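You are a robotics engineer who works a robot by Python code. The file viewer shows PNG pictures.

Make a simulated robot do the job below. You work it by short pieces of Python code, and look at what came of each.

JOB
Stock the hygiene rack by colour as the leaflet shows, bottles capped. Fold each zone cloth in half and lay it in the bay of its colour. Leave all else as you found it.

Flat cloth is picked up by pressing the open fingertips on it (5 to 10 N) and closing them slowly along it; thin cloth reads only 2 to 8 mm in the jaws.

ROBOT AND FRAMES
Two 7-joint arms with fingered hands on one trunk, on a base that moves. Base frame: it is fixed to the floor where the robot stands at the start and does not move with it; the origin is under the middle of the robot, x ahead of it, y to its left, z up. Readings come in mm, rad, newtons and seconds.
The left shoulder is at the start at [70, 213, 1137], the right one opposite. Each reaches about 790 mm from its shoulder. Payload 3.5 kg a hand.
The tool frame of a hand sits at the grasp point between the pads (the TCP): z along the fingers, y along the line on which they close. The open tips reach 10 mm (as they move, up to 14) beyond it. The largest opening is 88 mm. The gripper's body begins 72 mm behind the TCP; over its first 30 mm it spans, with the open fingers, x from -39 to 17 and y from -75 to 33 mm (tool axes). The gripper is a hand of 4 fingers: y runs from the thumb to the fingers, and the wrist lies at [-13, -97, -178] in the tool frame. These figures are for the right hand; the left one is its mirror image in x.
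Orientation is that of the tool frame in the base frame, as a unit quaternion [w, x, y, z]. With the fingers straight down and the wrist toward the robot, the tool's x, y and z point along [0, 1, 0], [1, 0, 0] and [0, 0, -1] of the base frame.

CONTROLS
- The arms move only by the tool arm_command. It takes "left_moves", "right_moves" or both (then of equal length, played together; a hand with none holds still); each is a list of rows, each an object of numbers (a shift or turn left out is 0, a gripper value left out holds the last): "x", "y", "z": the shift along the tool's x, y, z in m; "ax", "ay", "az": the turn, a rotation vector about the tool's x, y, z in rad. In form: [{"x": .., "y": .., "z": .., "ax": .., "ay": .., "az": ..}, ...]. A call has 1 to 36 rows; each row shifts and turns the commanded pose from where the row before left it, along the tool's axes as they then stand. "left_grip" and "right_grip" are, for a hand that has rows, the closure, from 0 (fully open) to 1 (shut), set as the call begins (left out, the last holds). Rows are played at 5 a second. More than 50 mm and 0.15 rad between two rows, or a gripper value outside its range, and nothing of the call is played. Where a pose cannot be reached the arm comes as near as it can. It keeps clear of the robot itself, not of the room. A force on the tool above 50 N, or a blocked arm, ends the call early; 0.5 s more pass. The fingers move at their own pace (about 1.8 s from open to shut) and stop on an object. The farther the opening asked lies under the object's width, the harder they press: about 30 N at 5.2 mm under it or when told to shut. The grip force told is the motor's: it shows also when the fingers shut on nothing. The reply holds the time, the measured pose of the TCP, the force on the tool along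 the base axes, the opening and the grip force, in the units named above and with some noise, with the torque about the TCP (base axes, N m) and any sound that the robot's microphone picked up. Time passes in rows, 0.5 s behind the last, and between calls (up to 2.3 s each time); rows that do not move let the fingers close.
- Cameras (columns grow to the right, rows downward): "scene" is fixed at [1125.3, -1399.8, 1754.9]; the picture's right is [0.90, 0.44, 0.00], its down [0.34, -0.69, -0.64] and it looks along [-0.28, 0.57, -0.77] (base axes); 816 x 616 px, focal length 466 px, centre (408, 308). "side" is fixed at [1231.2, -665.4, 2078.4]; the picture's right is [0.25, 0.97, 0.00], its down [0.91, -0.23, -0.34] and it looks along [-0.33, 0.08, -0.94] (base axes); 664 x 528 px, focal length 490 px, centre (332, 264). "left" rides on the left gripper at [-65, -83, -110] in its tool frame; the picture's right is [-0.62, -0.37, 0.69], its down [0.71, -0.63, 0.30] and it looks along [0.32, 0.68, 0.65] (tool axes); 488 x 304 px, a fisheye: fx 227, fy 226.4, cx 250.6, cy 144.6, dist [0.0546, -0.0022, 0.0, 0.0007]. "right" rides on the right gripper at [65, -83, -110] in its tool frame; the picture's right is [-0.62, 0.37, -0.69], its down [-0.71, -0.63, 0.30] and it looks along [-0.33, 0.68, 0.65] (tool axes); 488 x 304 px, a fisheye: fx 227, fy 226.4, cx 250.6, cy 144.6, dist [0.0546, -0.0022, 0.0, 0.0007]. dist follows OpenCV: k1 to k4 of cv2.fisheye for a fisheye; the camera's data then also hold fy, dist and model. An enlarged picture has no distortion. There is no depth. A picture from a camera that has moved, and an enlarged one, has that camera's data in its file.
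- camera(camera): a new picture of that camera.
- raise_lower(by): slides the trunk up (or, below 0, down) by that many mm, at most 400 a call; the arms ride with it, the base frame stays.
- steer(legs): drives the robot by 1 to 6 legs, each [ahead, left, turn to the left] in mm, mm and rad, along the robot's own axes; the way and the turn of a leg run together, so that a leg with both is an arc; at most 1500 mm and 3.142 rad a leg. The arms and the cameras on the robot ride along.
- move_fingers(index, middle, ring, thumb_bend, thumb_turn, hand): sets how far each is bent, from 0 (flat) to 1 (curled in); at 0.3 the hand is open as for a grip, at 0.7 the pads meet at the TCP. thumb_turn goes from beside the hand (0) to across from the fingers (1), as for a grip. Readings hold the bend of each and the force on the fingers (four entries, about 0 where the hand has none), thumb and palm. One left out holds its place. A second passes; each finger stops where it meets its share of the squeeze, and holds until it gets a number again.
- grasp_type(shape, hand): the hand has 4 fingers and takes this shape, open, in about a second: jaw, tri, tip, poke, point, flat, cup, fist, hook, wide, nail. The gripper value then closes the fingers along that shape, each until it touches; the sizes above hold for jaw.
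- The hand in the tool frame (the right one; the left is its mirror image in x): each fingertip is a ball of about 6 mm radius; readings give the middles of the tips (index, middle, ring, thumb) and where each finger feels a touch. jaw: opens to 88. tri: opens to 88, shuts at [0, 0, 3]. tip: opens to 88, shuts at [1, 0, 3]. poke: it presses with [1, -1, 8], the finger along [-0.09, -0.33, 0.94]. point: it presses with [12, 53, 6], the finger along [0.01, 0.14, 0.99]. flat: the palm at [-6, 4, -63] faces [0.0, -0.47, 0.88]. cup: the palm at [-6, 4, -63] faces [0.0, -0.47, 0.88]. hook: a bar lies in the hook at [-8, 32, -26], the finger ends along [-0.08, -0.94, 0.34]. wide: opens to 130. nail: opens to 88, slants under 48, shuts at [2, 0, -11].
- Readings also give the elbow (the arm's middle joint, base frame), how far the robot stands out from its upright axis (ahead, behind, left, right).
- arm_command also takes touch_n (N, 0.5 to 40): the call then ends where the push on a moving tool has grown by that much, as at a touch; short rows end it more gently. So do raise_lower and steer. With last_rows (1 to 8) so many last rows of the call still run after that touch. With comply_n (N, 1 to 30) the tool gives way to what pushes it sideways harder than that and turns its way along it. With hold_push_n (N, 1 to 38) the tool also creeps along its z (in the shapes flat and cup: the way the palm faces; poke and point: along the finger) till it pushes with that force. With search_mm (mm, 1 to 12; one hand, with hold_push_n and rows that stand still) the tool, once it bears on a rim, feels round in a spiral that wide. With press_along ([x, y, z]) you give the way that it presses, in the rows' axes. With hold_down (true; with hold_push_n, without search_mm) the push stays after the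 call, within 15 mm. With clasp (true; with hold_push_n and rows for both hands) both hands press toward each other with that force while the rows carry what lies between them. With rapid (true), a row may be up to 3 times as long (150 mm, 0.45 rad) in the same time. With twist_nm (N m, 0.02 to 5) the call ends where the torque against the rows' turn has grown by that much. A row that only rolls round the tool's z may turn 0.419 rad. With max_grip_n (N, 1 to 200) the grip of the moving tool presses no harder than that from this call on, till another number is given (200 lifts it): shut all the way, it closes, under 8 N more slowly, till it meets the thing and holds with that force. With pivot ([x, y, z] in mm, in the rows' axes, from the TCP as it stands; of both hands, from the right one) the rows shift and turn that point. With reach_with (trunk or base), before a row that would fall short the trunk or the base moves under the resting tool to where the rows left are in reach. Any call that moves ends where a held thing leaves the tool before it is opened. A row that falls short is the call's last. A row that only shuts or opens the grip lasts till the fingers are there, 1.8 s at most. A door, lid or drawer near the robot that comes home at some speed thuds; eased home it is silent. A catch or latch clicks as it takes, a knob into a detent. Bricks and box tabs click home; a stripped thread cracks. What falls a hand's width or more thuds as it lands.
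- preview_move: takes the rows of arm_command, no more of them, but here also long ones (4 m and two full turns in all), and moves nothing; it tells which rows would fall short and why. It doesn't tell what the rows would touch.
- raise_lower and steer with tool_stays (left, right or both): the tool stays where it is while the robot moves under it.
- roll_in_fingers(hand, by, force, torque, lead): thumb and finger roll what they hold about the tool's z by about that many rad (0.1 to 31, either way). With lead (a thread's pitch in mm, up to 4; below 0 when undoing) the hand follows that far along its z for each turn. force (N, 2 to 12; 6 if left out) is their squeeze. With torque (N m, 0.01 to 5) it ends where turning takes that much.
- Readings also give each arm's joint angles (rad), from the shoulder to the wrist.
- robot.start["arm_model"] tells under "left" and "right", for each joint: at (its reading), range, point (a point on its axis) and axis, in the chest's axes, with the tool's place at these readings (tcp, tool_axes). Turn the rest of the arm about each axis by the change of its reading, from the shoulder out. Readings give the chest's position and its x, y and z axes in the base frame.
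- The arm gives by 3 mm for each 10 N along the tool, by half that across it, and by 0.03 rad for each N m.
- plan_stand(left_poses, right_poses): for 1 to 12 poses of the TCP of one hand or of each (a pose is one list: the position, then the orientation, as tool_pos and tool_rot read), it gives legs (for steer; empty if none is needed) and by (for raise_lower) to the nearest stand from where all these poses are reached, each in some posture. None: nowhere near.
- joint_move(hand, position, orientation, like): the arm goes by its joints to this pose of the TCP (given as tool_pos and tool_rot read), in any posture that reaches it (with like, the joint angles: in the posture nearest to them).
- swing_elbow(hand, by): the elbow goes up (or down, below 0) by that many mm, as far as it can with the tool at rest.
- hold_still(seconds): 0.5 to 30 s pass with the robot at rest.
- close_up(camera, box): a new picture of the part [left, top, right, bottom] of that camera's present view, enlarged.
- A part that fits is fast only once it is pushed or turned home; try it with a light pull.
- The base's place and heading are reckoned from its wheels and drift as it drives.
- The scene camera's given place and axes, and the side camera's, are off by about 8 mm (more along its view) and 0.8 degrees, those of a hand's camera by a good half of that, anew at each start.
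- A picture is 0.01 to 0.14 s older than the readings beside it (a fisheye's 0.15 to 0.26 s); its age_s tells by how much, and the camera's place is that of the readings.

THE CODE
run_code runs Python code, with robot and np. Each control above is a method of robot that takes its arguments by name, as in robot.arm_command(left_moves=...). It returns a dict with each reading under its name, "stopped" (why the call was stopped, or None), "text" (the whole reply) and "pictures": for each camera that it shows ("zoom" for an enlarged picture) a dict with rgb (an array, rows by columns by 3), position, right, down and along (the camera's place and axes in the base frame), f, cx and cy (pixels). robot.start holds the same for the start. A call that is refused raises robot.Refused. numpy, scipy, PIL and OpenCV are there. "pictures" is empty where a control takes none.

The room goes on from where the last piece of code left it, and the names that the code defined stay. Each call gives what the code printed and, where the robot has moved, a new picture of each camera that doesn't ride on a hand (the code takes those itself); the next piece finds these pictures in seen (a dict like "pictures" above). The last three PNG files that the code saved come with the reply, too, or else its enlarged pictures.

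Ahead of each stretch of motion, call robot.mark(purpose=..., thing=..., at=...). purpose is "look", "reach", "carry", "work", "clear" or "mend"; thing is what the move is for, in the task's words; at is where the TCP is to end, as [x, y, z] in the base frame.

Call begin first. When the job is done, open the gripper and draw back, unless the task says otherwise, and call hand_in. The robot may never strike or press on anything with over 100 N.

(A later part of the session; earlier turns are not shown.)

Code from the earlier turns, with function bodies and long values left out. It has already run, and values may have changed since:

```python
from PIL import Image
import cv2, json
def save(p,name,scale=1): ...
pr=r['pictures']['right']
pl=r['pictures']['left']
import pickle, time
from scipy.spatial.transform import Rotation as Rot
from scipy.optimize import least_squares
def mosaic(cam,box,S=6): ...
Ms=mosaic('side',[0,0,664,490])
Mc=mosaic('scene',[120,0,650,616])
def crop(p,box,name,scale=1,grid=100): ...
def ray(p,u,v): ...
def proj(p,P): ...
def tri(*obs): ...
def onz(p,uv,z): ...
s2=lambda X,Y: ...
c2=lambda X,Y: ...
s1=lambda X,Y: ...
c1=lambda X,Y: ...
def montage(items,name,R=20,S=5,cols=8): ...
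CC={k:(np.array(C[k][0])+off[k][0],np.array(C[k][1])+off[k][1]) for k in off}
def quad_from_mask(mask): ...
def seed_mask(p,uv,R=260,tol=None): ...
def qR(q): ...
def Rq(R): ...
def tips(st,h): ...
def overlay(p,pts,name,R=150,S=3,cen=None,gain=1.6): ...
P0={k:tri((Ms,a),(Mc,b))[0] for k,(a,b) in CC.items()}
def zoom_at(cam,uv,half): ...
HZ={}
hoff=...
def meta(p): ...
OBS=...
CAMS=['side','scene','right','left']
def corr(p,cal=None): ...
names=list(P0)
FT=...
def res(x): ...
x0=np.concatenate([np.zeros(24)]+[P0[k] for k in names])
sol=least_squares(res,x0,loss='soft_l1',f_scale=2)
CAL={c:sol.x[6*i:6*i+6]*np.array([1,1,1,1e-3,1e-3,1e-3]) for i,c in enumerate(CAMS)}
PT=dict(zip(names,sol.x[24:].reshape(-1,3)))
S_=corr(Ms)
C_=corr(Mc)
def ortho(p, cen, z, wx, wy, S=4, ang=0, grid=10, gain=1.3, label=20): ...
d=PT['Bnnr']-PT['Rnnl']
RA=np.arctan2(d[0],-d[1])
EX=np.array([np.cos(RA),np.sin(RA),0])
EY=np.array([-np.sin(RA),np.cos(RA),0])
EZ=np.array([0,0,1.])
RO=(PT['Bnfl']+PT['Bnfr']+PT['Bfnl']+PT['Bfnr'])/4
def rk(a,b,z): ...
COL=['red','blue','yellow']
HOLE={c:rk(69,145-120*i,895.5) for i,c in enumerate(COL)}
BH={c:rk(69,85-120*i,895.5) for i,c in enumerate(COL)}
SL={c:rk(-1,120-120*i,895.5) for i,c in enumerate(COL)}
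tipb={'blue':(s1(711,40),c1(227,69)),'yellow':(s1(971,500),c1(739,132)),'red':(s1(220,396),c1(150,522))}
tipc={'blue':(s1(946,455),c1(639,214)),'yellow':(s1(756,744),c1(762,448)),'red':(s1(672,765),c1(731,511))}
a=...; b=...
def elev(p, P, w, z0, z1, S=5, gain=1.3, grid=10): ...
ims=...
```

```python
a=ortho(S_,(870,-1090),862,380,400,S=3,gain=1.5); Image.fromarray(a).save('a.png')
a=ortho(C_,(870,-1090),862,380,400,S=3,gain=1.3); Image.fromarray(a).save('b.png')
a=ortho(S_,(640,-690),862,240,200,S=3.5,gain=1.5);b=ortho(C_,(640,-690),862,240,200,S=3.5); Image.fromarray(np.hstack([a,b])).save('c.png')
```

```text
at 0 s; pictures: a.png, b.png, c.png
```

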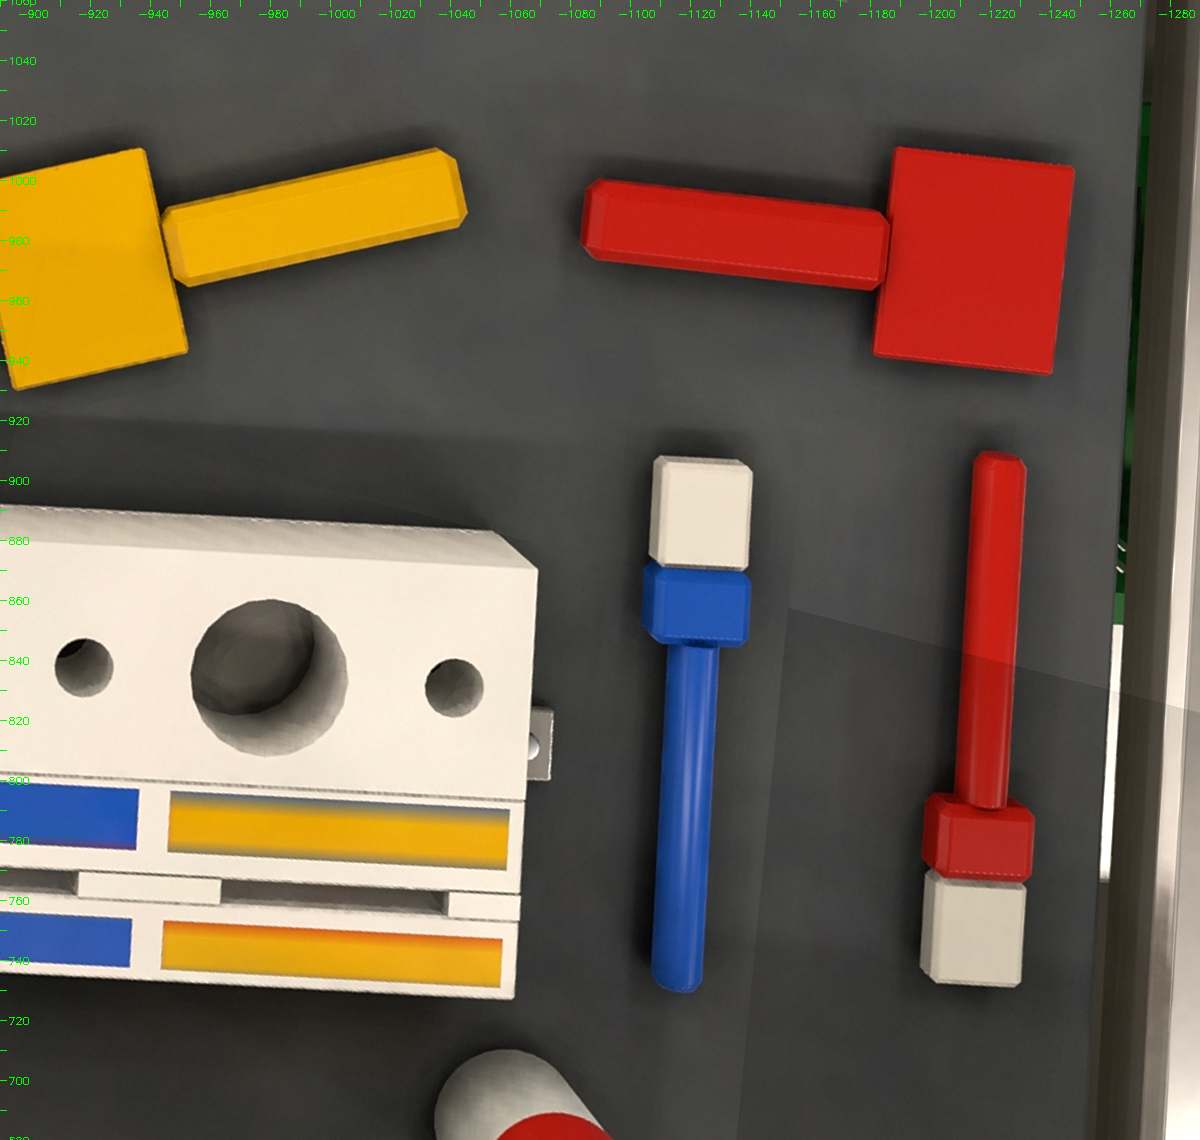

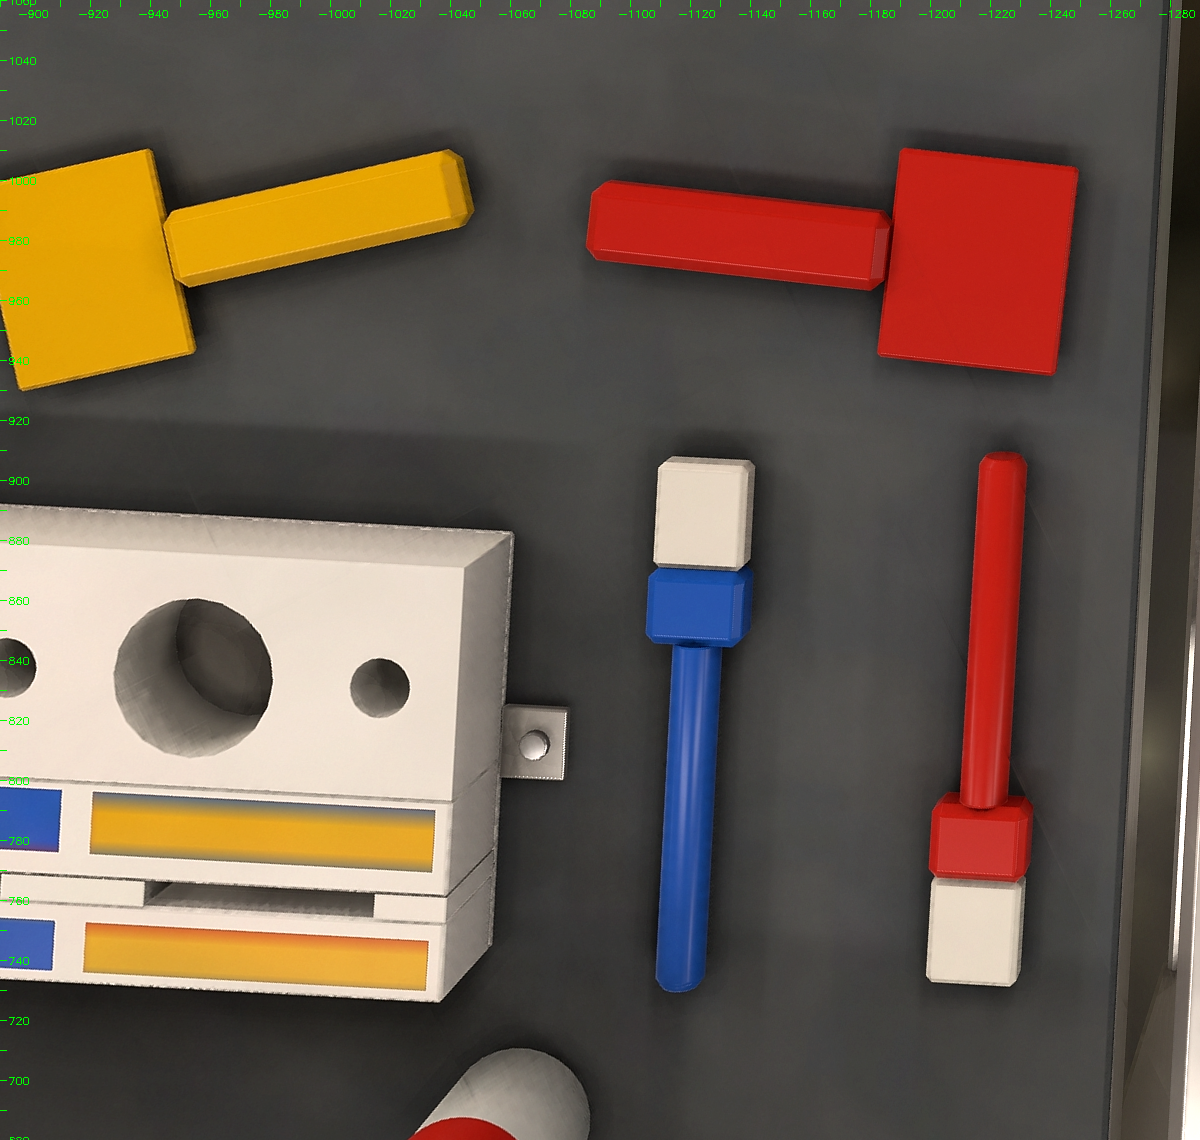

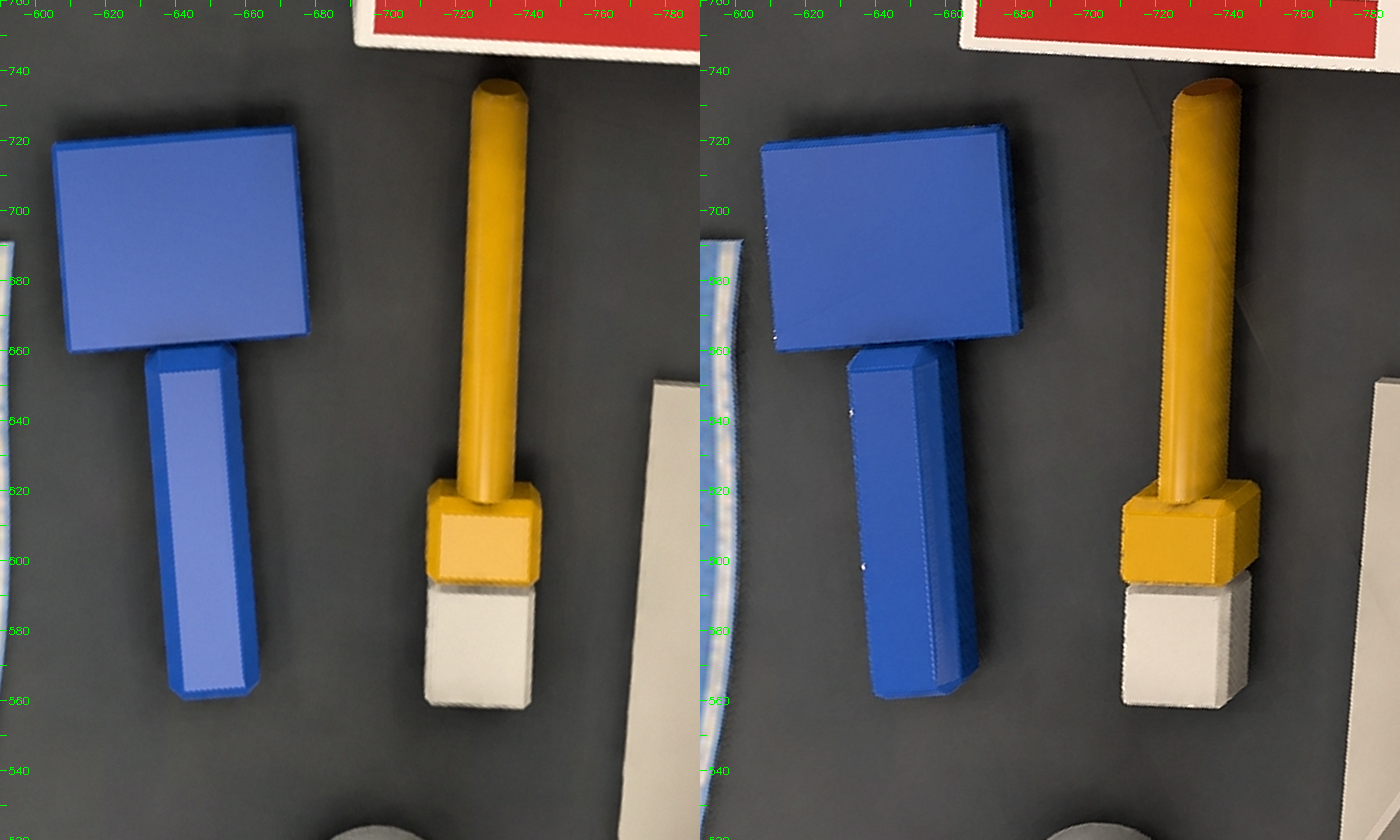

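```python
crop(Ms,[50,850,1600,1700],'a.png',0.8)
crop(Mc,[150,1200,1450,2700],'b.png',0.7)
```

```text
at 0 s; pictures: a.png, b.png
```

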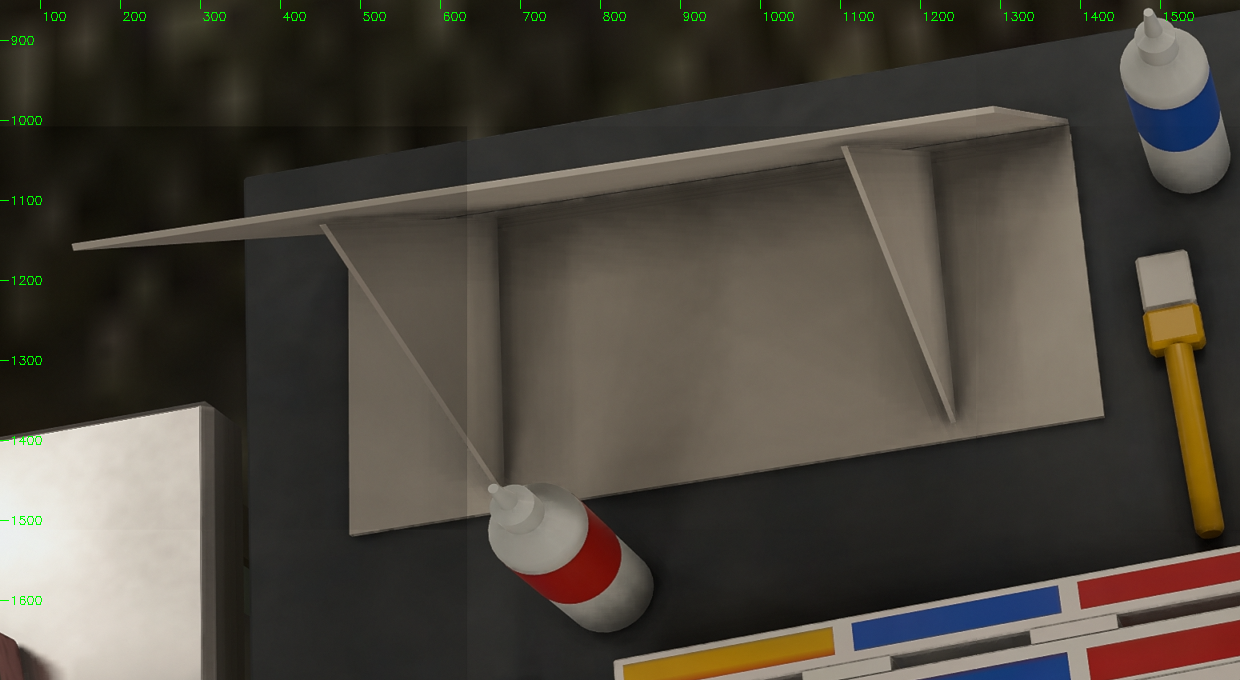

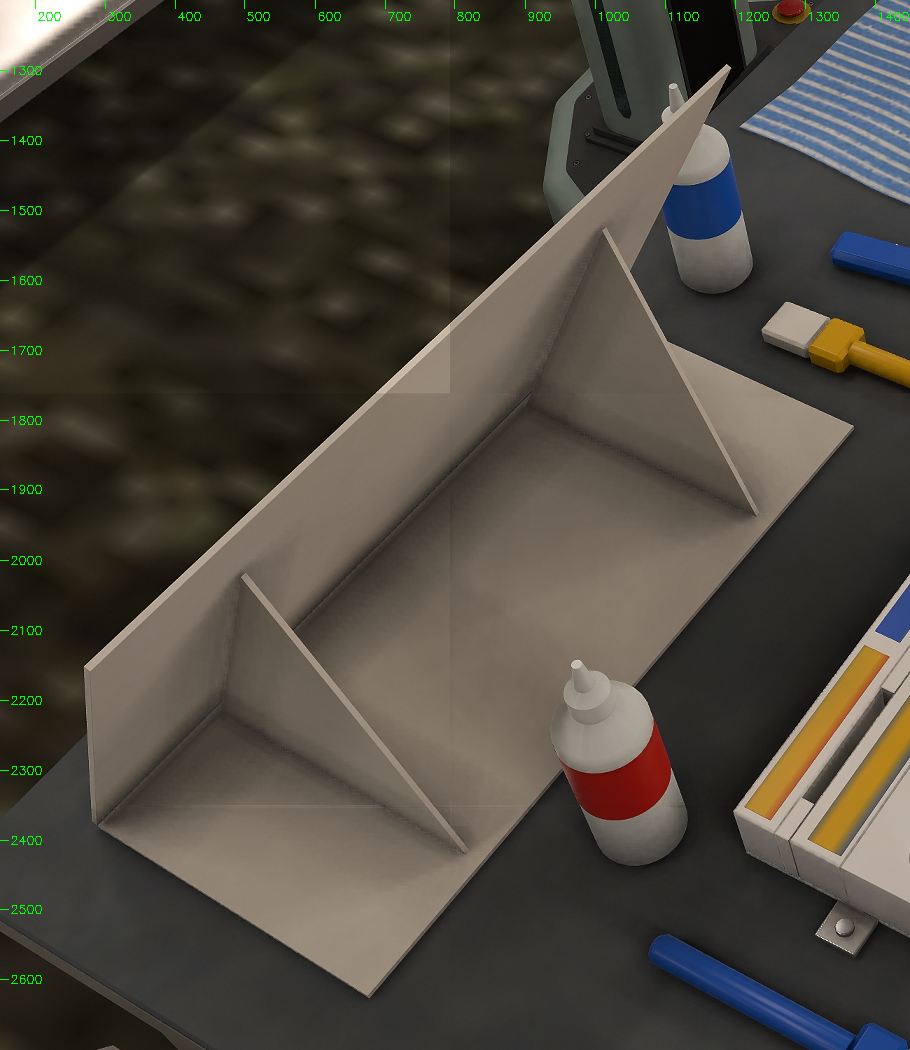

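```python
s3=lambda X,Y:(50+X/0.8,850+Y/0.8); c3=lambda X,Y:(150+X/0.7,1200+Y/0.7)
ST={'topL':(s3(994,109),c3(729,67)),'topR':(s3(73,247),c3(88,668)),'baseFR':(s3(350,535),c3(370,996)),'gusL':(s3(845,148),c3(605,230)),'gusR':(s3(323,226),c3(245,576))}
for k,(a,b) in ST.items(): print(k,tri((S_,a),(C_,b)))
print('baseNL',onz(S_,s3(1068,121),854),'baseNR',onz(C_,c3(95,824),854))
print('table NR',onz(S_,s3(245,179),850), PT['tab0'])
print('table FR',onz(C_,((447-120)*6,609*6),850),'FL',onz(C_,c2(1098,462),850))
for k in ['y0','y1','y2','y3']:pass
r=robot.close_up(camera='scene',box=[120,380,460,616]); save(r['pictures']['zoom'],'a.png')
r=robot.close_up(camera='right',box=[0,0,300,304]); save(r['pictures']['zoom'],'b.png',2)
r=robot.close_up(camera='scene',box=[0,0,408,308]); save(r['pictures']['zoom'],'c.png',1.5)
```

```text
topL (array([ 605.1, -774.1, 1115.2]), [np.float64(0.31674153243911435), np.float64(0.3167415324391791)])
topR (array([  573.6, -1193.1,  1116.8]), [np.float64(0.3320083865134135), np.float64(0.33200838651327563)])
baseFR (array([  615.5, -1196.3,   854.8]), [np.float64(0.5827251077519742), np.float64(0.5827251077519651)])
gusL (array([ 570.6, -855.6, 1057.1]), [np.float64(0.029461914109213467), np.float64(0.02946191410907314)])
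gusR (array([  551.7, -1107.4,  1058. ]), [np.float64(0.25675979789381387), np.float64(0.25675979789376163)])
baseNL [ 454.1 -762.8  854. ] baseNR [  423.  -1181.8   854. ]
table NR [  370.3 -1240.1   850. ] [450.9 259.1 849.9]
table FR [ 1129.4 -1283.5   850. ] FL [1208.6  214.8  850. ]
at 0 s; pictures: a.png, b.png, c.png
```

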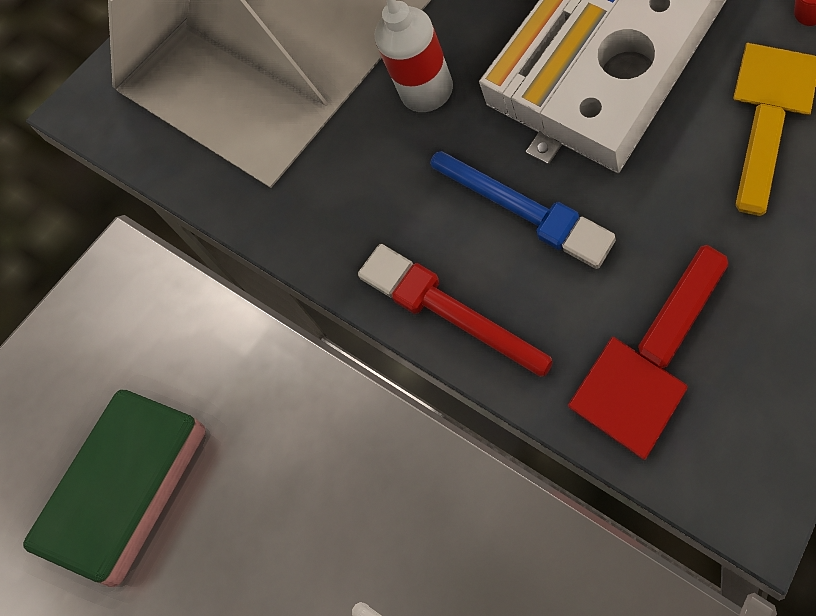

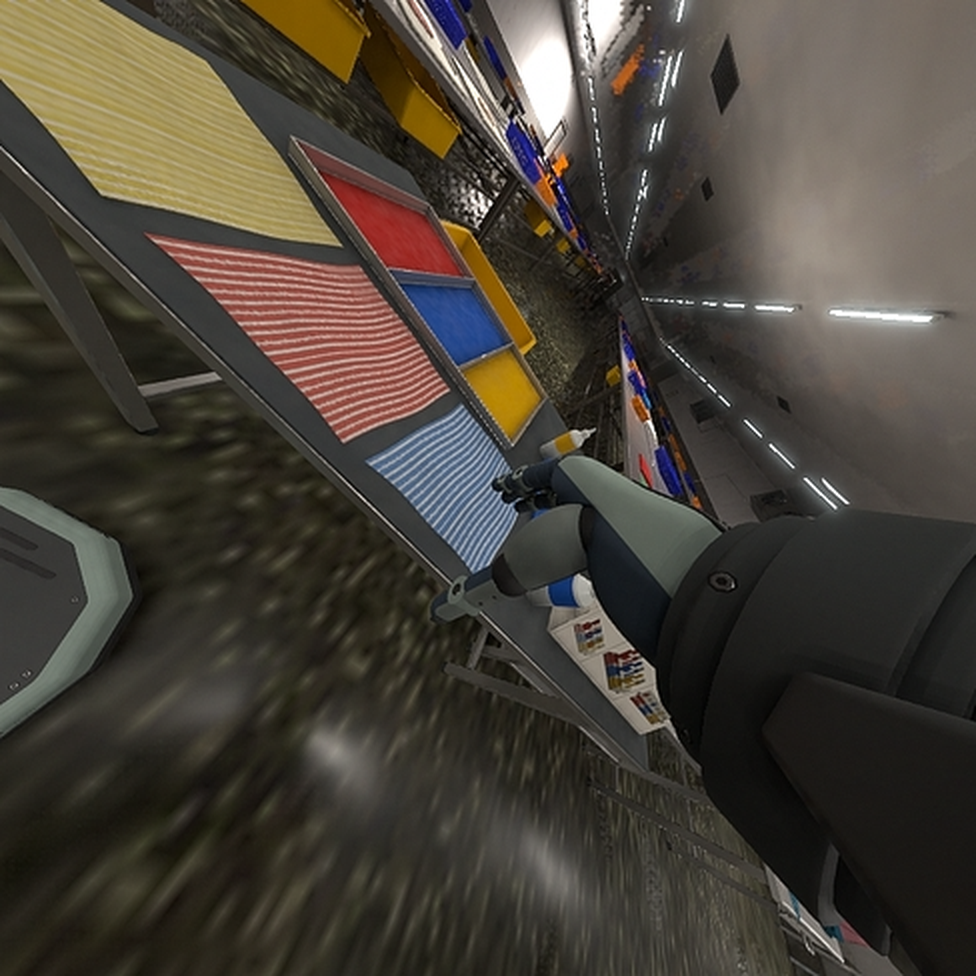

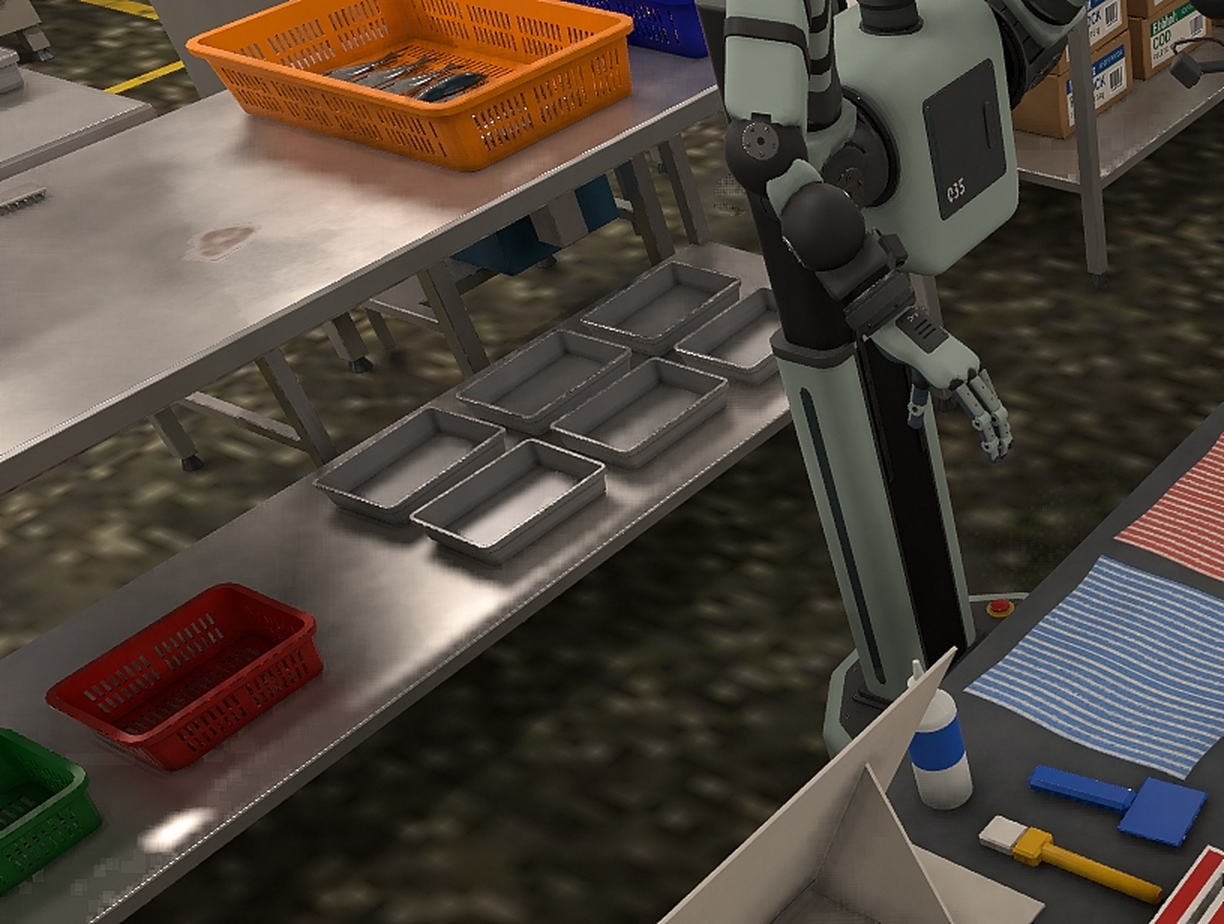

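```python
print('estop',tri((S_,(2650,542)),(C_,(1280,1212))))
zb=corr({**r['pictures']['zoom'],'cam':'scene'})
zr=robot.close_up(camera='right',box=[0,0,300,304])['pictures']['zoom']; zr['cam']='right'; zr=corr(zr)
for nm,uv in (('base front',(140,590)),('bf2',(120,540)),('bf3',(10,485)),('bf4',(60,690))):
    print(nm,[onz(zr,np.array(uv)/2,z) for z in (100,200,300)])
print('leg L foot',onz(zr,np.array((148,428))/2,0),'leg R foot',onz(zr,np.array((447,665))/2,0))
for z in (250,300,350): print('col base',z,onz(S_,s2(291,279),z),onz(S_,s2(436,245),z))
crop(Ms,[2000,0,2900,900],'a.png',1.2)
crop(Mc,[500,0,1500,1600],'b.png',0.7)
```

```text
estop (array([-79.7, 182.7, 254.6]), [np.float64(0.0714012351180224), np.float64(0.0714012351178461)])
base front [array([ 196.2, -178.7,  100. ]), array([ 204.7, -195.4,  200. ]), array([ 213.3, -212. ,  300. ])]
bf2 [array([256. , -57.8, 100. ]), array([258.9, -85.9, 200. ]), array([ 261.7, -114.1,  300. ])]
bf3 [array([246.9, 141.6, 100. ]), array([250.6,  94.4, 200. ]), array([254.3,  47.2, 300. ])]
bf4 [array([  20.9, -253.1,  100. ]), array([  46.2, -262.6,  200. ]), array([  71.5, -272.1,  300. ])]
leg L foot [501.8 214.7   0. ] leg R foot [  432.8 -1217.8     0. ]
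col base 250 [ -51.  -113.5  250. ] [-55.8 114.2 250. ]
col base 300 [ -16.  -128.6  300. ] [-20.7  92.8 300. ]
col base 350 [  19.1 -143.7  350. ] [ 14.5  71.5 350. ]
at 0 s; pictures: a.png, b.png
```

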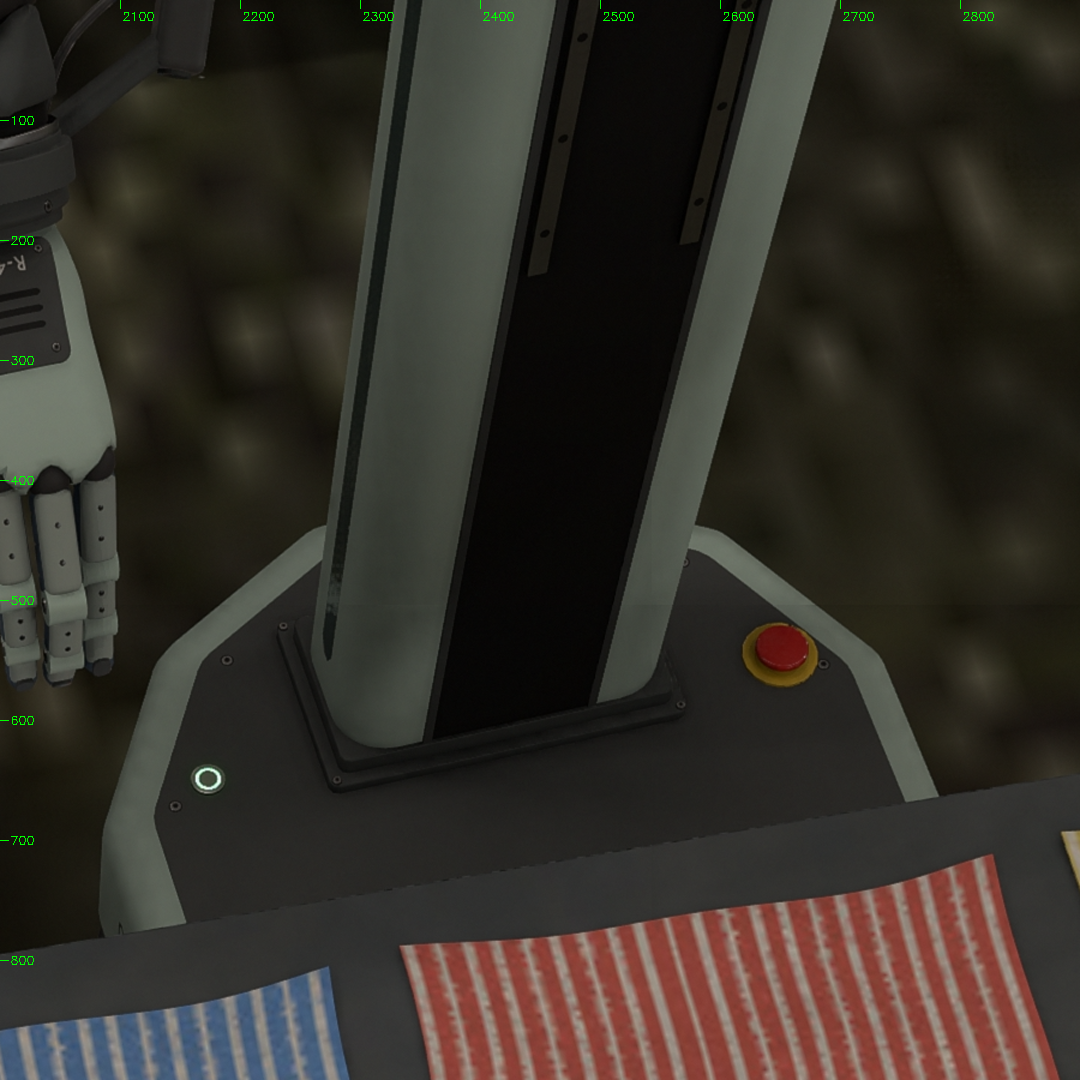

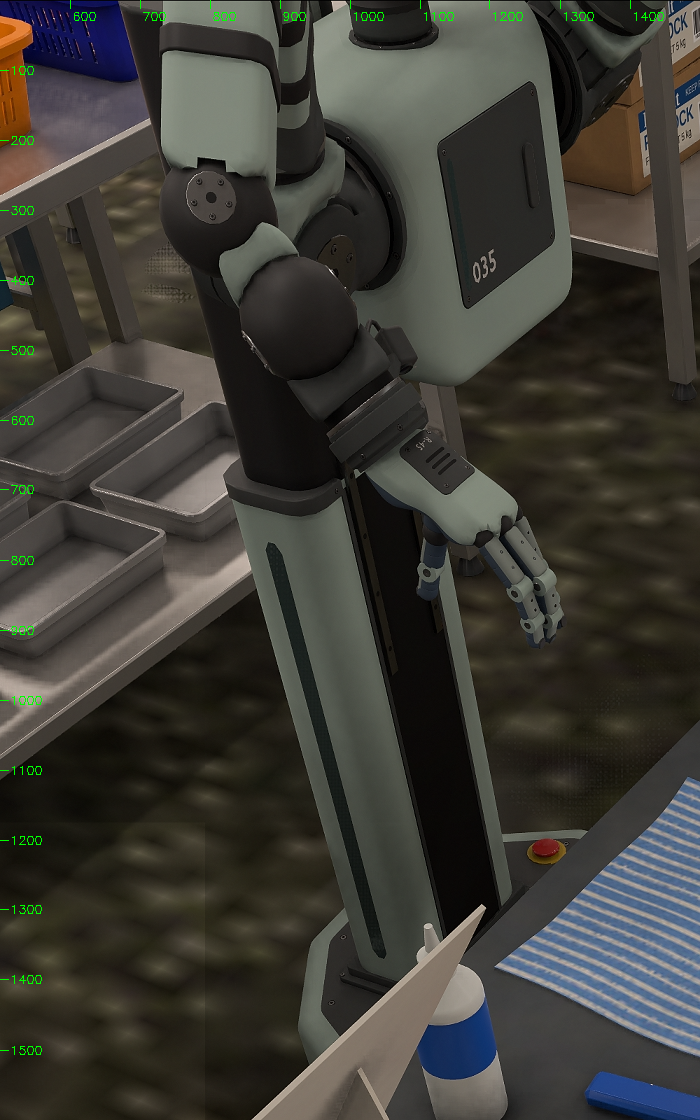

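```python
AM=robot.start['arm_model']
def rod(a,t):
    K=np.array([[0,-a[2],a[1]],[a[2],0,-a[0]],[-a[1],a[0],0]]); return np.eye(3)+np.sin(t)*K+(1-np.cos(t))*K@K
MD={h:dict(at=np.array(AM[h]['at']),rng=np.array(AM[h]['range']),pt=np.array(AM[h]['point']),ax=np.array(AM[h]['axis'])/np.linalg.norm(AM[h]['axis'],axis=1)[:,None],tcp=np.array(AM[h]['tcp']),R=np.array(AM[h]['tool_axes']).T) for h in ('left','right')}
def fk(h,q):
    m=MD[h]; R=np.eye(3); t=np.zeros(3); pts=[]; axs=[]
    for i in range(7):
        pts.append(R@m['pt'][i]+t); axs.append(R@m['ax'][i])
        Ri=rod(m['ax'][i],q[i]-m['at'][i]); ti=m['pt'][i]-Ri@m['pt'][i]
        t=R@ti+t; R=R@Ri
    return R@m['tcp']+t,R@m['R'],np.array(pts),np.array(axs)
def Rz(a): return rod(np.array([0,0,1.]),a)
def ik(h,P,R,q0,stand,iters=60,elbow_up=0.0):
    # stand=(x,y,heading,chest z)
    B=Rz(stand[2]); o=np.array([stand[0],stand[1],stand[3]])
    Pc=B.T@(P-o); Rc=B.T@R; q=np.array(q0,float); lo,hi=MD[h]['rng'].T
    for _ in range(iters):
        p,r,pts,axs=fk(h,q)
        e=np.concatenate([(Pc-p)/300,Rot.from_matrix(Rc@r.T).as_rotvec()])
        if np.linalg.norm(e)<3e-4: break
        J=np.vstack([np.cross(axs,p-pts).T/300,axs.T])
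        for k in range(3):
            dq=J.T@np.linalg.solve(J@J.T+0.002*np.eye(6),e)
            bad=((q<=lo+0.031)&(dq<0))|((q>=hi-0.031)&(dq>0))
            if not bad.any(): break
            J=J.copy(); J[:,bad]=0
        dq*=min(1,0.4/np.abs(dq).max()); q=np.clip(q+dq,lo+0.03,hi-0.03)
    p,r,pts,axs=fk(h,q)
    return q,np.linalg.norm(Pc-p)+300*np.linalg.norm(Rot.from_matrix(Rc@r.T).as_rotvec()),pts@B.T+o
tl=np.array([605.1,-774.1,1116]);tr=np.array([573.6,-1193.1,1116]);bl=np.array([454.1,-762.8,854])
def board_dist(P):
    u=(tr-tl); lu=np.linalg.norm(u); u=u/lu; v=bl-tl; v=v-u*(v@u); lv=np.linalg.norm(v); v=v/lv
    d=np.atleast_2d(P)-tl; a=np.clip(d@u,0,lu); b=np.clip(d@v,0,lv)
    return np.linalg.norm(d-a[:,None]*u-b[:,None]*v,axis=1)-2
def arm_clear(pts,P=None,R=None,h='right'):
    c=[]
    for i,j,r in ((1,3,55),(3,4,47),(4,5,40),(5,6,42)):
        c.append(board_dist(np.linspace(pts[i],pts[j],10)).min()-r)
    if P is not None:
        s=1 if h=='right' else -1
        for l,r in (((65*s,-83,-110),30),((-10*s,-45,-90),38),((-10*s,-10,-55),35),((0,0,-10),30)):
            c.append(board_dist(P+R@np.array(l))[0]-r)
    return min(c)
def down(yaw,tx=0,ty=0):
    # fingers down, tool y at azimuth yaw (deg); then tilts about tool y (ty) and tool x (tx), deg
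    y=np.array([np.cos(np.radians(yaw)),np.sin(np.radians(yaw)),0]); z=np.array([0,0,-1.]); R=np.array([np.cross(y,z),y,z]).T
    return R@rod(np.array([0,1.,0]),np.radians(ty))@rod(np.array([1.,0,0]),np.radians(tx))
for h in ('left','right'):
    p,r,pts,axs=fk(h,MD[h]['at']); print(h,(pts-p)@r, axs[6]@r)
    print(np.linalg.norm(np.diff(pts,axis=0),axis=1))
rng=np.random.default_rng(0)
def sols(h,P,R,stand,n=14):
    out=[]; lo,hi=MD[h]['rng'].T
    for i in range(n):
        q0=MD[h]['at'] if i==0 else (np.clip(MD[h]['at']+rng.normal(0,0.7,7),lo,hi) if i<n//2 else rng.uniform(lo,hi))
        q,e,pts=ik(h,np.array(P,float),R,q0,stand)
        if e<1: out.append((arm_clear(pts,np.array(P,float),R,h),q,pts))
    return sorted(out,key=lambda t:-t[0])
t0=time.time(); s=sols('right',[850,-850,960],down(0),(320,-850,0,1276)); print(time.time()-t0)
for c,q,pts in s: print(round(c),np.round(q,2),pts[3])
```

```text
left [[ 185.4 -487.9   -4.4]
 [ 252.8 -487.9   -4.4]
 [ 242.6 -427.   -67.9]
 [ 192.6 -278.5 -205.5]
 [   6.4 -155.8 -219.4]
 [  12.6  -96.9 -177.9]
 [  12.5  -63.9 -133.9]] [ 0.  -0.6 -0.8]
[ 67.4  88.6 208.5 223.5  72.2  55. ]
right [[ 275.2 -298.3 -104. ]
 [ 207.7 -298.2 -104. ]
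 [ 197.3 -275.2 -188.9]
 [ 148.7 -207.9 -380.2]
 [  -3.6 -148.5 -227.7]
 [ -12.6  -96.8 -177.8]
 [ -12.6  -63.8 -133.9]] [-0.   0.6  0.8]
[ 67.5  88.5 208.6 223.5  72.4  54.9]
0.4318368434906006
99 [ 2.1 -0.4  0.4  1.6  0.5  0.2  0.4] [ 635.  -944.3 1389.5]
99 [ 2.1 -0.4  0.4  1.6  0.5  0.2  0.4] [ 634.7 -943.7 1389.6]
99 [ 2.1 -0.4  0.4  1.6  0.5  0.2  0.4] [ 634.5 -943.4 1389.7]
99 [ 2.1 -0.4  0.4  1.6  0.5  0.2  0.4] [ 634.5 -943.4 1389.7]
99 [ 2.1 -0.4  0.4  1.6  0.5  0.2  0.4] [ 634.5 -943.4 1389.7]
99 [ 2.1 -0.4  0.4  1.6  0.5  0.2  0.4] [ 634.5 -943.4 1389.7]
99 [ 2.1 -0.4  0.4  1.6  0.5  0.2  0.4] [ 634.5 -943.4 1389.7]
99 [ 2.1 -0.4  0.4  1.6  0.5  0.2  0.4] [ 634.5 -943.4 1389.7]
59 [ 1.4  0.2  1.6  1.5  1.3  0.8 -0.4] [  675.5 -1089.2  1213.8]
-46 [ 0.6 -0.1  2.2  1.5 -1.3  1.5  2.7] [  570.4 -1008.5  1049.6]
at 0 s; pictures: none, as the robot has not moved
```

```python
BOT={'blue':np.array([496.7,-697.8,850]),'yellow':np.array([873.7,-602.1,850]),'red':np.array([683.5,-1060.5,850])}
CAP={'blue':np.array([798.8,-604.7,850]),'yellow':np.array([968.9,-777.8,850]),'red':np.array([968.8,-835.4,850])}
def Z(P,z): return np.array([P[0],P[1],z],float)
def side_pose(h,az,t,index_up=True):
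    z=np.array([np.cos(np.radians(az))*np.cos(np.radians(t)),np.sin(np.radians(az))*np.cos(np.radians(t)),-np.sin(np.radians(t))])
    up=EZ-z*(z@EZ); up/=np.linalg.norm(up)
    x=up*(1 if (h=='right')==index_up else -1)
    return np.array([x,np.cross(z,x),z]).T
def pick_pose(h,u,t,index_up=True):
    # u: direction of the thing that ends up pointing upward
    u=np.array(u,float); u/=np.linalg.norm(u); t=np.radians(t)
    z=-EZ*np.cos(t)-u*np.sin(t); up=u*np.cos(t)-EZ*np.sin(t)
    x=up*(1 if (h=='right')==index_up else -1)
    return np.array([x,np.cross(z,x),z]).T
KP=[('left','Bblue',Z(BOT['blue'],950),down(-45)),('left','Byel',Z(BOT['yellow'],950),down(0)),('right','Bred',Z(BOT['red'],950),down(80)),
('left','Hblue',Z(HOLE['blue'],955),down(-45)),('left','Hyel',Z(HOLE['yellow'],955),down(-30)),('right','Hred',Z(HOLE['red'],955),down(60)),
('left','Cblue',Z(CAP['blue'],880),down(0)),('left','Cyel',Z(CAP['yellow'],880),down(0)),('right','Cred',Z(CAP['red'],880),down(10)),
('left','brY',np.array([640,-728,858.]),pick_pose('left',[-1,0,0],25)),('left','brYh',Z(BH['yellow'],960),side_pose('left',-3,25)),
('right','brR',np.array([810,-1218,858.]),pick_pose('right',[-1,0,0],25)),('right','brRh',Z(BH['red'],960),side_pose('right',-3,25)),
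('right','brB',np.array([830,-1120,858.]),pick_pose('right',[1,0,0],25)),('right','brBh',Z(BH['blue'],960),side_pose('right',-3,25)),
('right','brBdn',np.array([830,-1120,858.]),pick_pose('right',[1,0,0],15,False)),('right','brBhdn',Z(BH['blue'],960),side_pose('right',-3,15,False)),
('left','brBl',np.array([830,-1120,858.]),pick_pose('left',[1,0,0],15,False)),('left','brBhl',Z(BH['blue'],960),side_pose('left',-3,15,False)),
('right','scR',np.array([985,-1110,858.]),pick_pose('right',[0.1,1,0],30)),('right','scRh',Z(SL['red'],990),side_pose('right',-3,30)),
('right','scR0',np.array([980,-1150,858.]),down(-6)),('right','scY0',np.array([985,-980,858.]),down(12)),
('left','scY',np.array([992,-1020,858.]),pick_pose('left',[0.2,-1,0],30)),
('left','scB',np.array([630,-647,858.]),pick_pose('left',[-1,0,0],0)),
('right','slY',Z(SL['yellow'],1000),down(0)),('right','slB',Z(SL['blue'],1000),down(87)),('left','slY',Z(SL['yellow'],1000),down(-93)),('left','slR',Z(SL['red'],1000),down(-3))]
for stand in [(330,-860,-0.05,1276),(330,-860,-0.05,1226)]:
    print(stand)
    for h,nm,P,R in KP:
        s=sols(h,P,R,stand,8)
        print('  ',h,nm,len(s),(round(s[0][0]),np.round(s[0][1],1),s[0][2][3]) if s else '')
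```

```text
(330, -860, -0.05, 1276)
   left Bblue 0 
   left Byel 5 (189, array([ 1.9,  0.9,  0.8,  1.8,  0.6,  0.5, -0.7]), array([ 615.7, -441.1, 1312.4]))
code17:28: RuntimeWarning: divide by zero encountered in scalar divide
  dq*=min(1,0.4/np.abs(dq).max()); q=np.clip(q+dq,lo+0.03,hi-0.03)
   right Bred 5 (19, array([ 2.1,  0.2, -0.3,  2.1, -0.7, -0.1, -1.7]), array([  638.8, -1161.6,  1405.4]))
   left Hblue 2 (123, array([ 1.8,  0.4,  0.9,  1.7,  0.4,  0.2, -1.1]), array([ 690.9, -570.7, 1315. ]))
   left Hyel 7 (127, array([ 1.6,  0. ,  1.1,  1.4,  0.8,  0.4, -0.7]), array([ 701.7, -685.9, 1284. ]))
   right Hred 4 (131, array([ 1.9, -0.4,  0.4,  1.2, -0.1, -0.2, -0.7]), array([ 658.6, -969.6, 1330.1]))
   left Cblue 7 (157, array([ 1.7,  1. ,  0.7,  2. ,  0.3,  0.7, -0.9]), array([ 598.3, -422.1, 1271.8]))
   left Cyel 7 (138, array([ 1.6,  0.1,  0.8,  1.1,  0.6,  0.3, -0.4]), array([ 703.1, -640.7, 1253.2]))
   right Cred 6 (60, array([ 1.5, -0.4,  0.4,  0.6,  0.4, -0.1, -0.3]), array([ 658.4, -970.6, 1220.1]))
   left brY 4 (76, array([ 1.2,  1.1,  0.8,  2.3, -0.2,  0.4, -2.9]), array([ 554.2, -400.8, 1207. ]))
   left brYh 0 
   right brR 6 (97, array([ 1.6,  0.8,  0.3,  1.3, -0.5, -0.5, -2.3]), array([  583.9, -1295. ,  1262.6]))
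   right brRh 6 (-42, array([ 1. , -0.4,  1.4,  0.9,  0. ,  1.9,  0.2]), array([ 606. , -951.7, 1119.6]))
   right brB 5 (37, array([ 1.4, -0.3, -0.4,  0.6,  0.6, -1.3,  1.2]), array([  660.8, -1003.2,  1189.6]))
   right brBh 0 
   right brBdn 7 (7, array([ 1.2,  0.3,  0.5,  0.3, -0.6, -1.4, -1.3]), array([  638.3, -1174.8,  1156.7]))
   right brBhdn 7 (48, array([ 1.6, -0.1, -0. ,  1.7, -1.4,  1. , -2.9]), array([  681.9, -1068.6,  1252.5]))
   left brBl 0 
   left brBhl 6 (65, array([ 1.3,  0.3,  0.8,  1.7, -0.9,  0.7,  3. ]), array([ 681.2, -585.6, 1181. ]))
   right scR 4 (40, array([ 1.4, -0.3, -0.4,  0.6,  0.4, -0.3,  0.2]), array([  663. , -1007.6,  1193.1]))
   right scRh 0 
   right scR0 4 (83, array([ 1.6,  0.2,  0.1,  0.9,  0. , -0. , -0.2]), array([  675.3, -1133.1,  1245.6]))
   right scY0 6 (76, array([ 1.5, -0.2, -0. ,  0.8, -0.1, -0.1, -0. ]), array([  678. , -1038.8,  1236.6]))
   left scY 0 
   left scB 6 (149, array([ 1.5,  1.2,  0.7,  2.1,  0.4, -0.1, -2.5]), array([ 539. , -384.4, 1252.2]))
   right slY 7 (64, array([ 2.4, -0.4,  0.2,  2.2,  0.1,  0.5,  0.4]), array([ 597.7, -978.3, 1461.1]))
   right slB 5 (87, array([ 2.2, -0.3, -0. ,  1.7, -0.8, -0.2, -1. ]), array([  641.7, -1005.1,  1410.6]))
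   left slY 4 (86, array([ 1.8,  0.1,  1. ,  1.5,  0.4, -0.3, -1.5]), array([ 698. , -666.9, 1333.1]))
   left slR 4 (66, array([2. , 0.5, 0.9, 2.2, 1. , 0.6, 0. ]), array([ 670.7, -545.4, 1365. ]))
(330, -860, -0.05, 1226)
   left Bblue 0 
   left Byel 5 (189, array([ 2. ,  0.9,  0.8,  1.9,  0.7,  0.4, -0.7]), array([ 603. , -434.1, 1285.2]))
   right Bred 5 (19, array([ 2.3,  0.2, -0.3,  2.2, -0.8, -0.2, -1.7]), array([  617.3, -1144.3,  1399. ]))
   left Hblue 5 (123, array([ 1.9,  0.4,  1. ,  1.8,  0.5,  0.2, -1. ]), array([ 682.4, -562.1, 1295.3]))
   left Hyel 6 (121, array([ 1.9, -0. ,  1. ,  1.5,  0.7,  0.3, -0.5]), array([ 691.3, -697. , 1297.5]))
   right Hred 5 (115, array([ 2. , -0.4,  0.4,  1.2, -0.1, -0.2, -0.6]), array([ 647.2, -968.8, 1320.3]))
   left Cblue 7 (157, array([ 1.8,  1.1,  0.8,  2.1,  0.6,  0.7, -0.8]), array([ 581.7, -409.8, 1244. ]))
   left Cyel 4 (126, array([ 1.7,  0.2,  0.8,  1.2,  0.7,  0.2, -0.4]), array([ 703.1, -628.4, 1240.4]))
   right Cred 5 (56, array([ 1.7, -0.4,  0.3,  0.8,  0.4, -0.1, -0.1]), array([ 664.6, -971.9, 1229. ]))
   left brY 5 (76, array([ 1.4,  1.2,  0.9,  2.4,  0. ,  0.5, -2.8]), array([ 534.9, -384.9, 1182.2]))
   left brYh 0 
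   right brR 7 (96, array([ 1.8,  1. ,  0.5,  1.5, -0.1, -0.6, -2.6]), array([  544.7, -1324.6,  1240.2]))
   right brRh 0 
   right brB 7 (35, array([ 1.6, -0.4, -0.3,  0.9,  0.6, -1.2,  1.2]), array([ 669.5, -990.1, 1200.6]))
   right brBh 0 
   right brBdn 6 (37, array([ 1.6,  0.4,  0.4,  0.9, -0.2, -1.2, -1.7]), array([  652.7, -1202.6,  1203.1]))
   right brBhdn 4 (48, array([ 1.8, -0.1, -0. ,  1.9, -1.4,  1. , -2.9]), array([  681.5, -1064.2,  1253. ]))
   left brBl 0 
   left brBhl 6 (69, array([ 1.4,  0.4,  0.8,  1.9, -0.8,  0.8,  3. ]), array([ 685.3, -567.4, 1161.7]))
   right scR 7 (39, array([ 1.6, -0.3, -0.2,  0.9,  0.5, -0.2, -0. ]), array([  674.3, -1007. ,  1203.6]))
   right scRh 0 
   right scR0 6 (67, array([ 1.7,  0.1, -0.1,  1.1, -0.1, -0. ,  0.1]), array([  680.2, -1108.8,  1246.4]))
   right scY0 5 (62, array([ 1.7, -0.2,  0. ,  1. , -0.1, -0.1, -0.1]), array([  680.5, -1038.6,  1239.2]))
   left scY 0 
   left scB 5 (149, array([ 1.7,  1.3,  0.8,  2.2,  0.6, -0.1, -2.4]), array([ 511.2, -371.4, 1217.7]))
   right slY 6 (64, array([ 2.6, -0.4,  0.1,  2.3, -0. ,  0.3,  0.3]), array([ 557.4, -971.6, 1446. ]))
   right slB 6 (87, array([ 2.3, -0.3, -0.1,  1.7, -0.9, -0.3, -1. ]), array([ 620.6, -999.9, 1392.5]))
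   left slY 4 (86, array([ 1.9,  0.1,  1.1,  1.5,  0.4, -0.4, -1.5]), array([ 691. , -658.8, 1312.8]))
   left slR 4 (66, array([2.1, 0.5, 1. , 2.2, 1.1, 0.5, 0.1]), array([ 653.9, -537.1, 1347.2]))
at 0 s; pictures: none, as the robot has not moved
```

```python
br=np.array([423,-1181.8,854.])
def leaf_pts(n=12):
    return np.array([ (bl+(tl-bl)*v)+(tr-tl)*u for u in np.linspace(0,1,n) for v in (0.5,0.75,1.0)])
ims=[]
for dx,dy,dz in ((0,0,140),(60,-250,140),(80,-400,140),(100,-550,140)):
    row=[]
    for p in (pr,pl):
        q=dict(p); q['position']=p['position']+np.array([dx,dy,dz]); im=p['rgb'].astype(np.uint8).copy()
        for uv in proj(q,leaf_pts()): cv2.circle(im,(int(uv[0]),int(uv[1])),2,(0,255,0),-1)
        row.append(im)
    ims.append(np.hstack(row))
Image.fromarray(np.vstack(ims)).save('a.png')
```

```text
at 0 s; pictures: a.png
```

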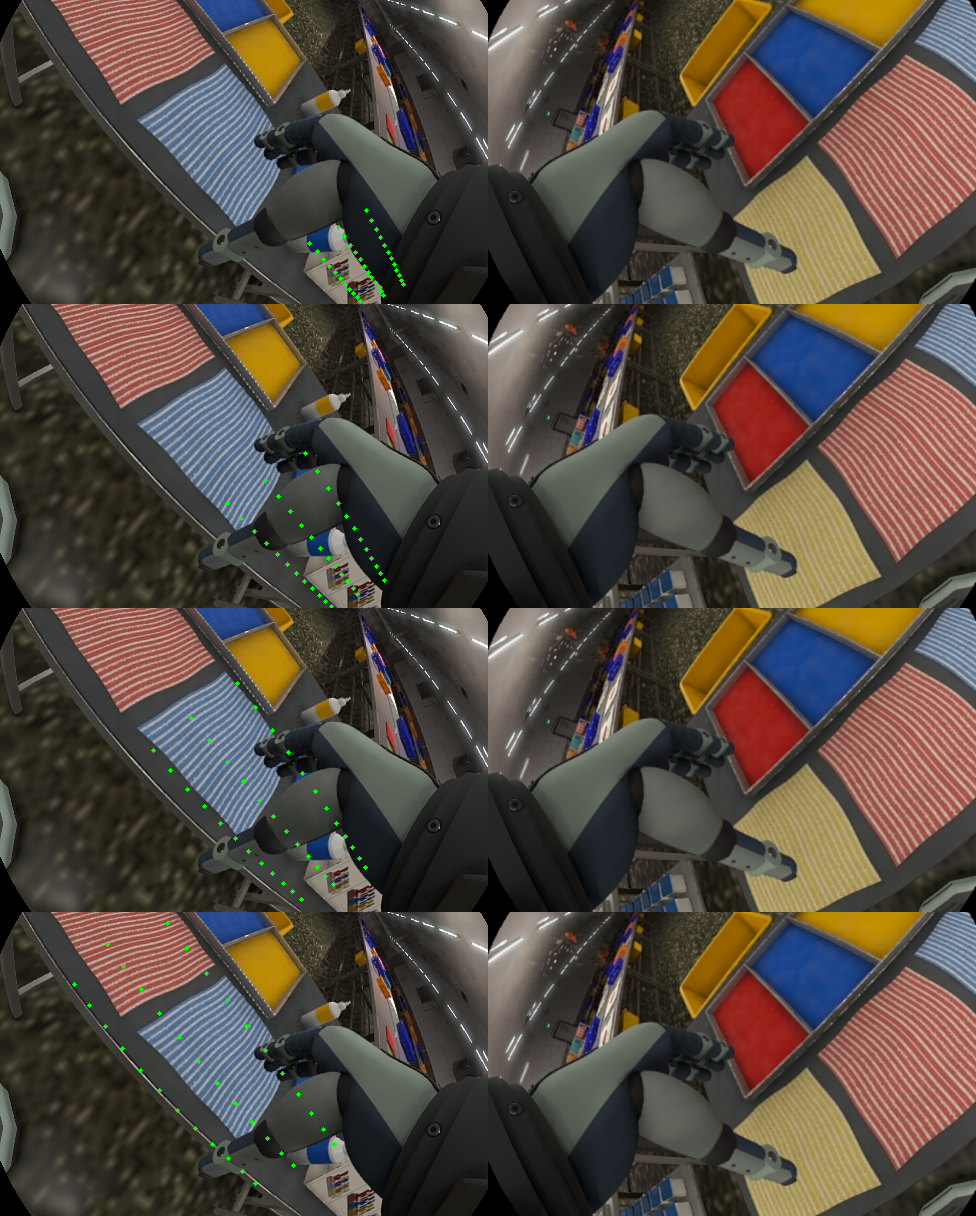

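```python
def patch(p,c,R=70,S=5,gain=2.0):
    M=np.array([[S,0,-S*(c[0]-R)],[0,S,-S*(c[1]-R)]],float)
    t=cv2.warpAffine(p['rgb'].astype(np.uint8),M,(2*R*S,2*R*S),flags=cv2.INTER_CUBIC)
    return np.clip(t*float(gain),0,255).astype(np.uint8)
cs=[(Ms,(2008,255)),(Mc,(1125,660)),(Ms,(3220,225)),(Mc,(1880,150))]
a=[patch(p,c,R=75,S=4) for p,c in cs]
Image.fromarray(np.vstack([np.hstack(a[:2]),np.hstack(a[2:])])).save('a.png')
```

```text
at 0 s; pictures: a.png
```

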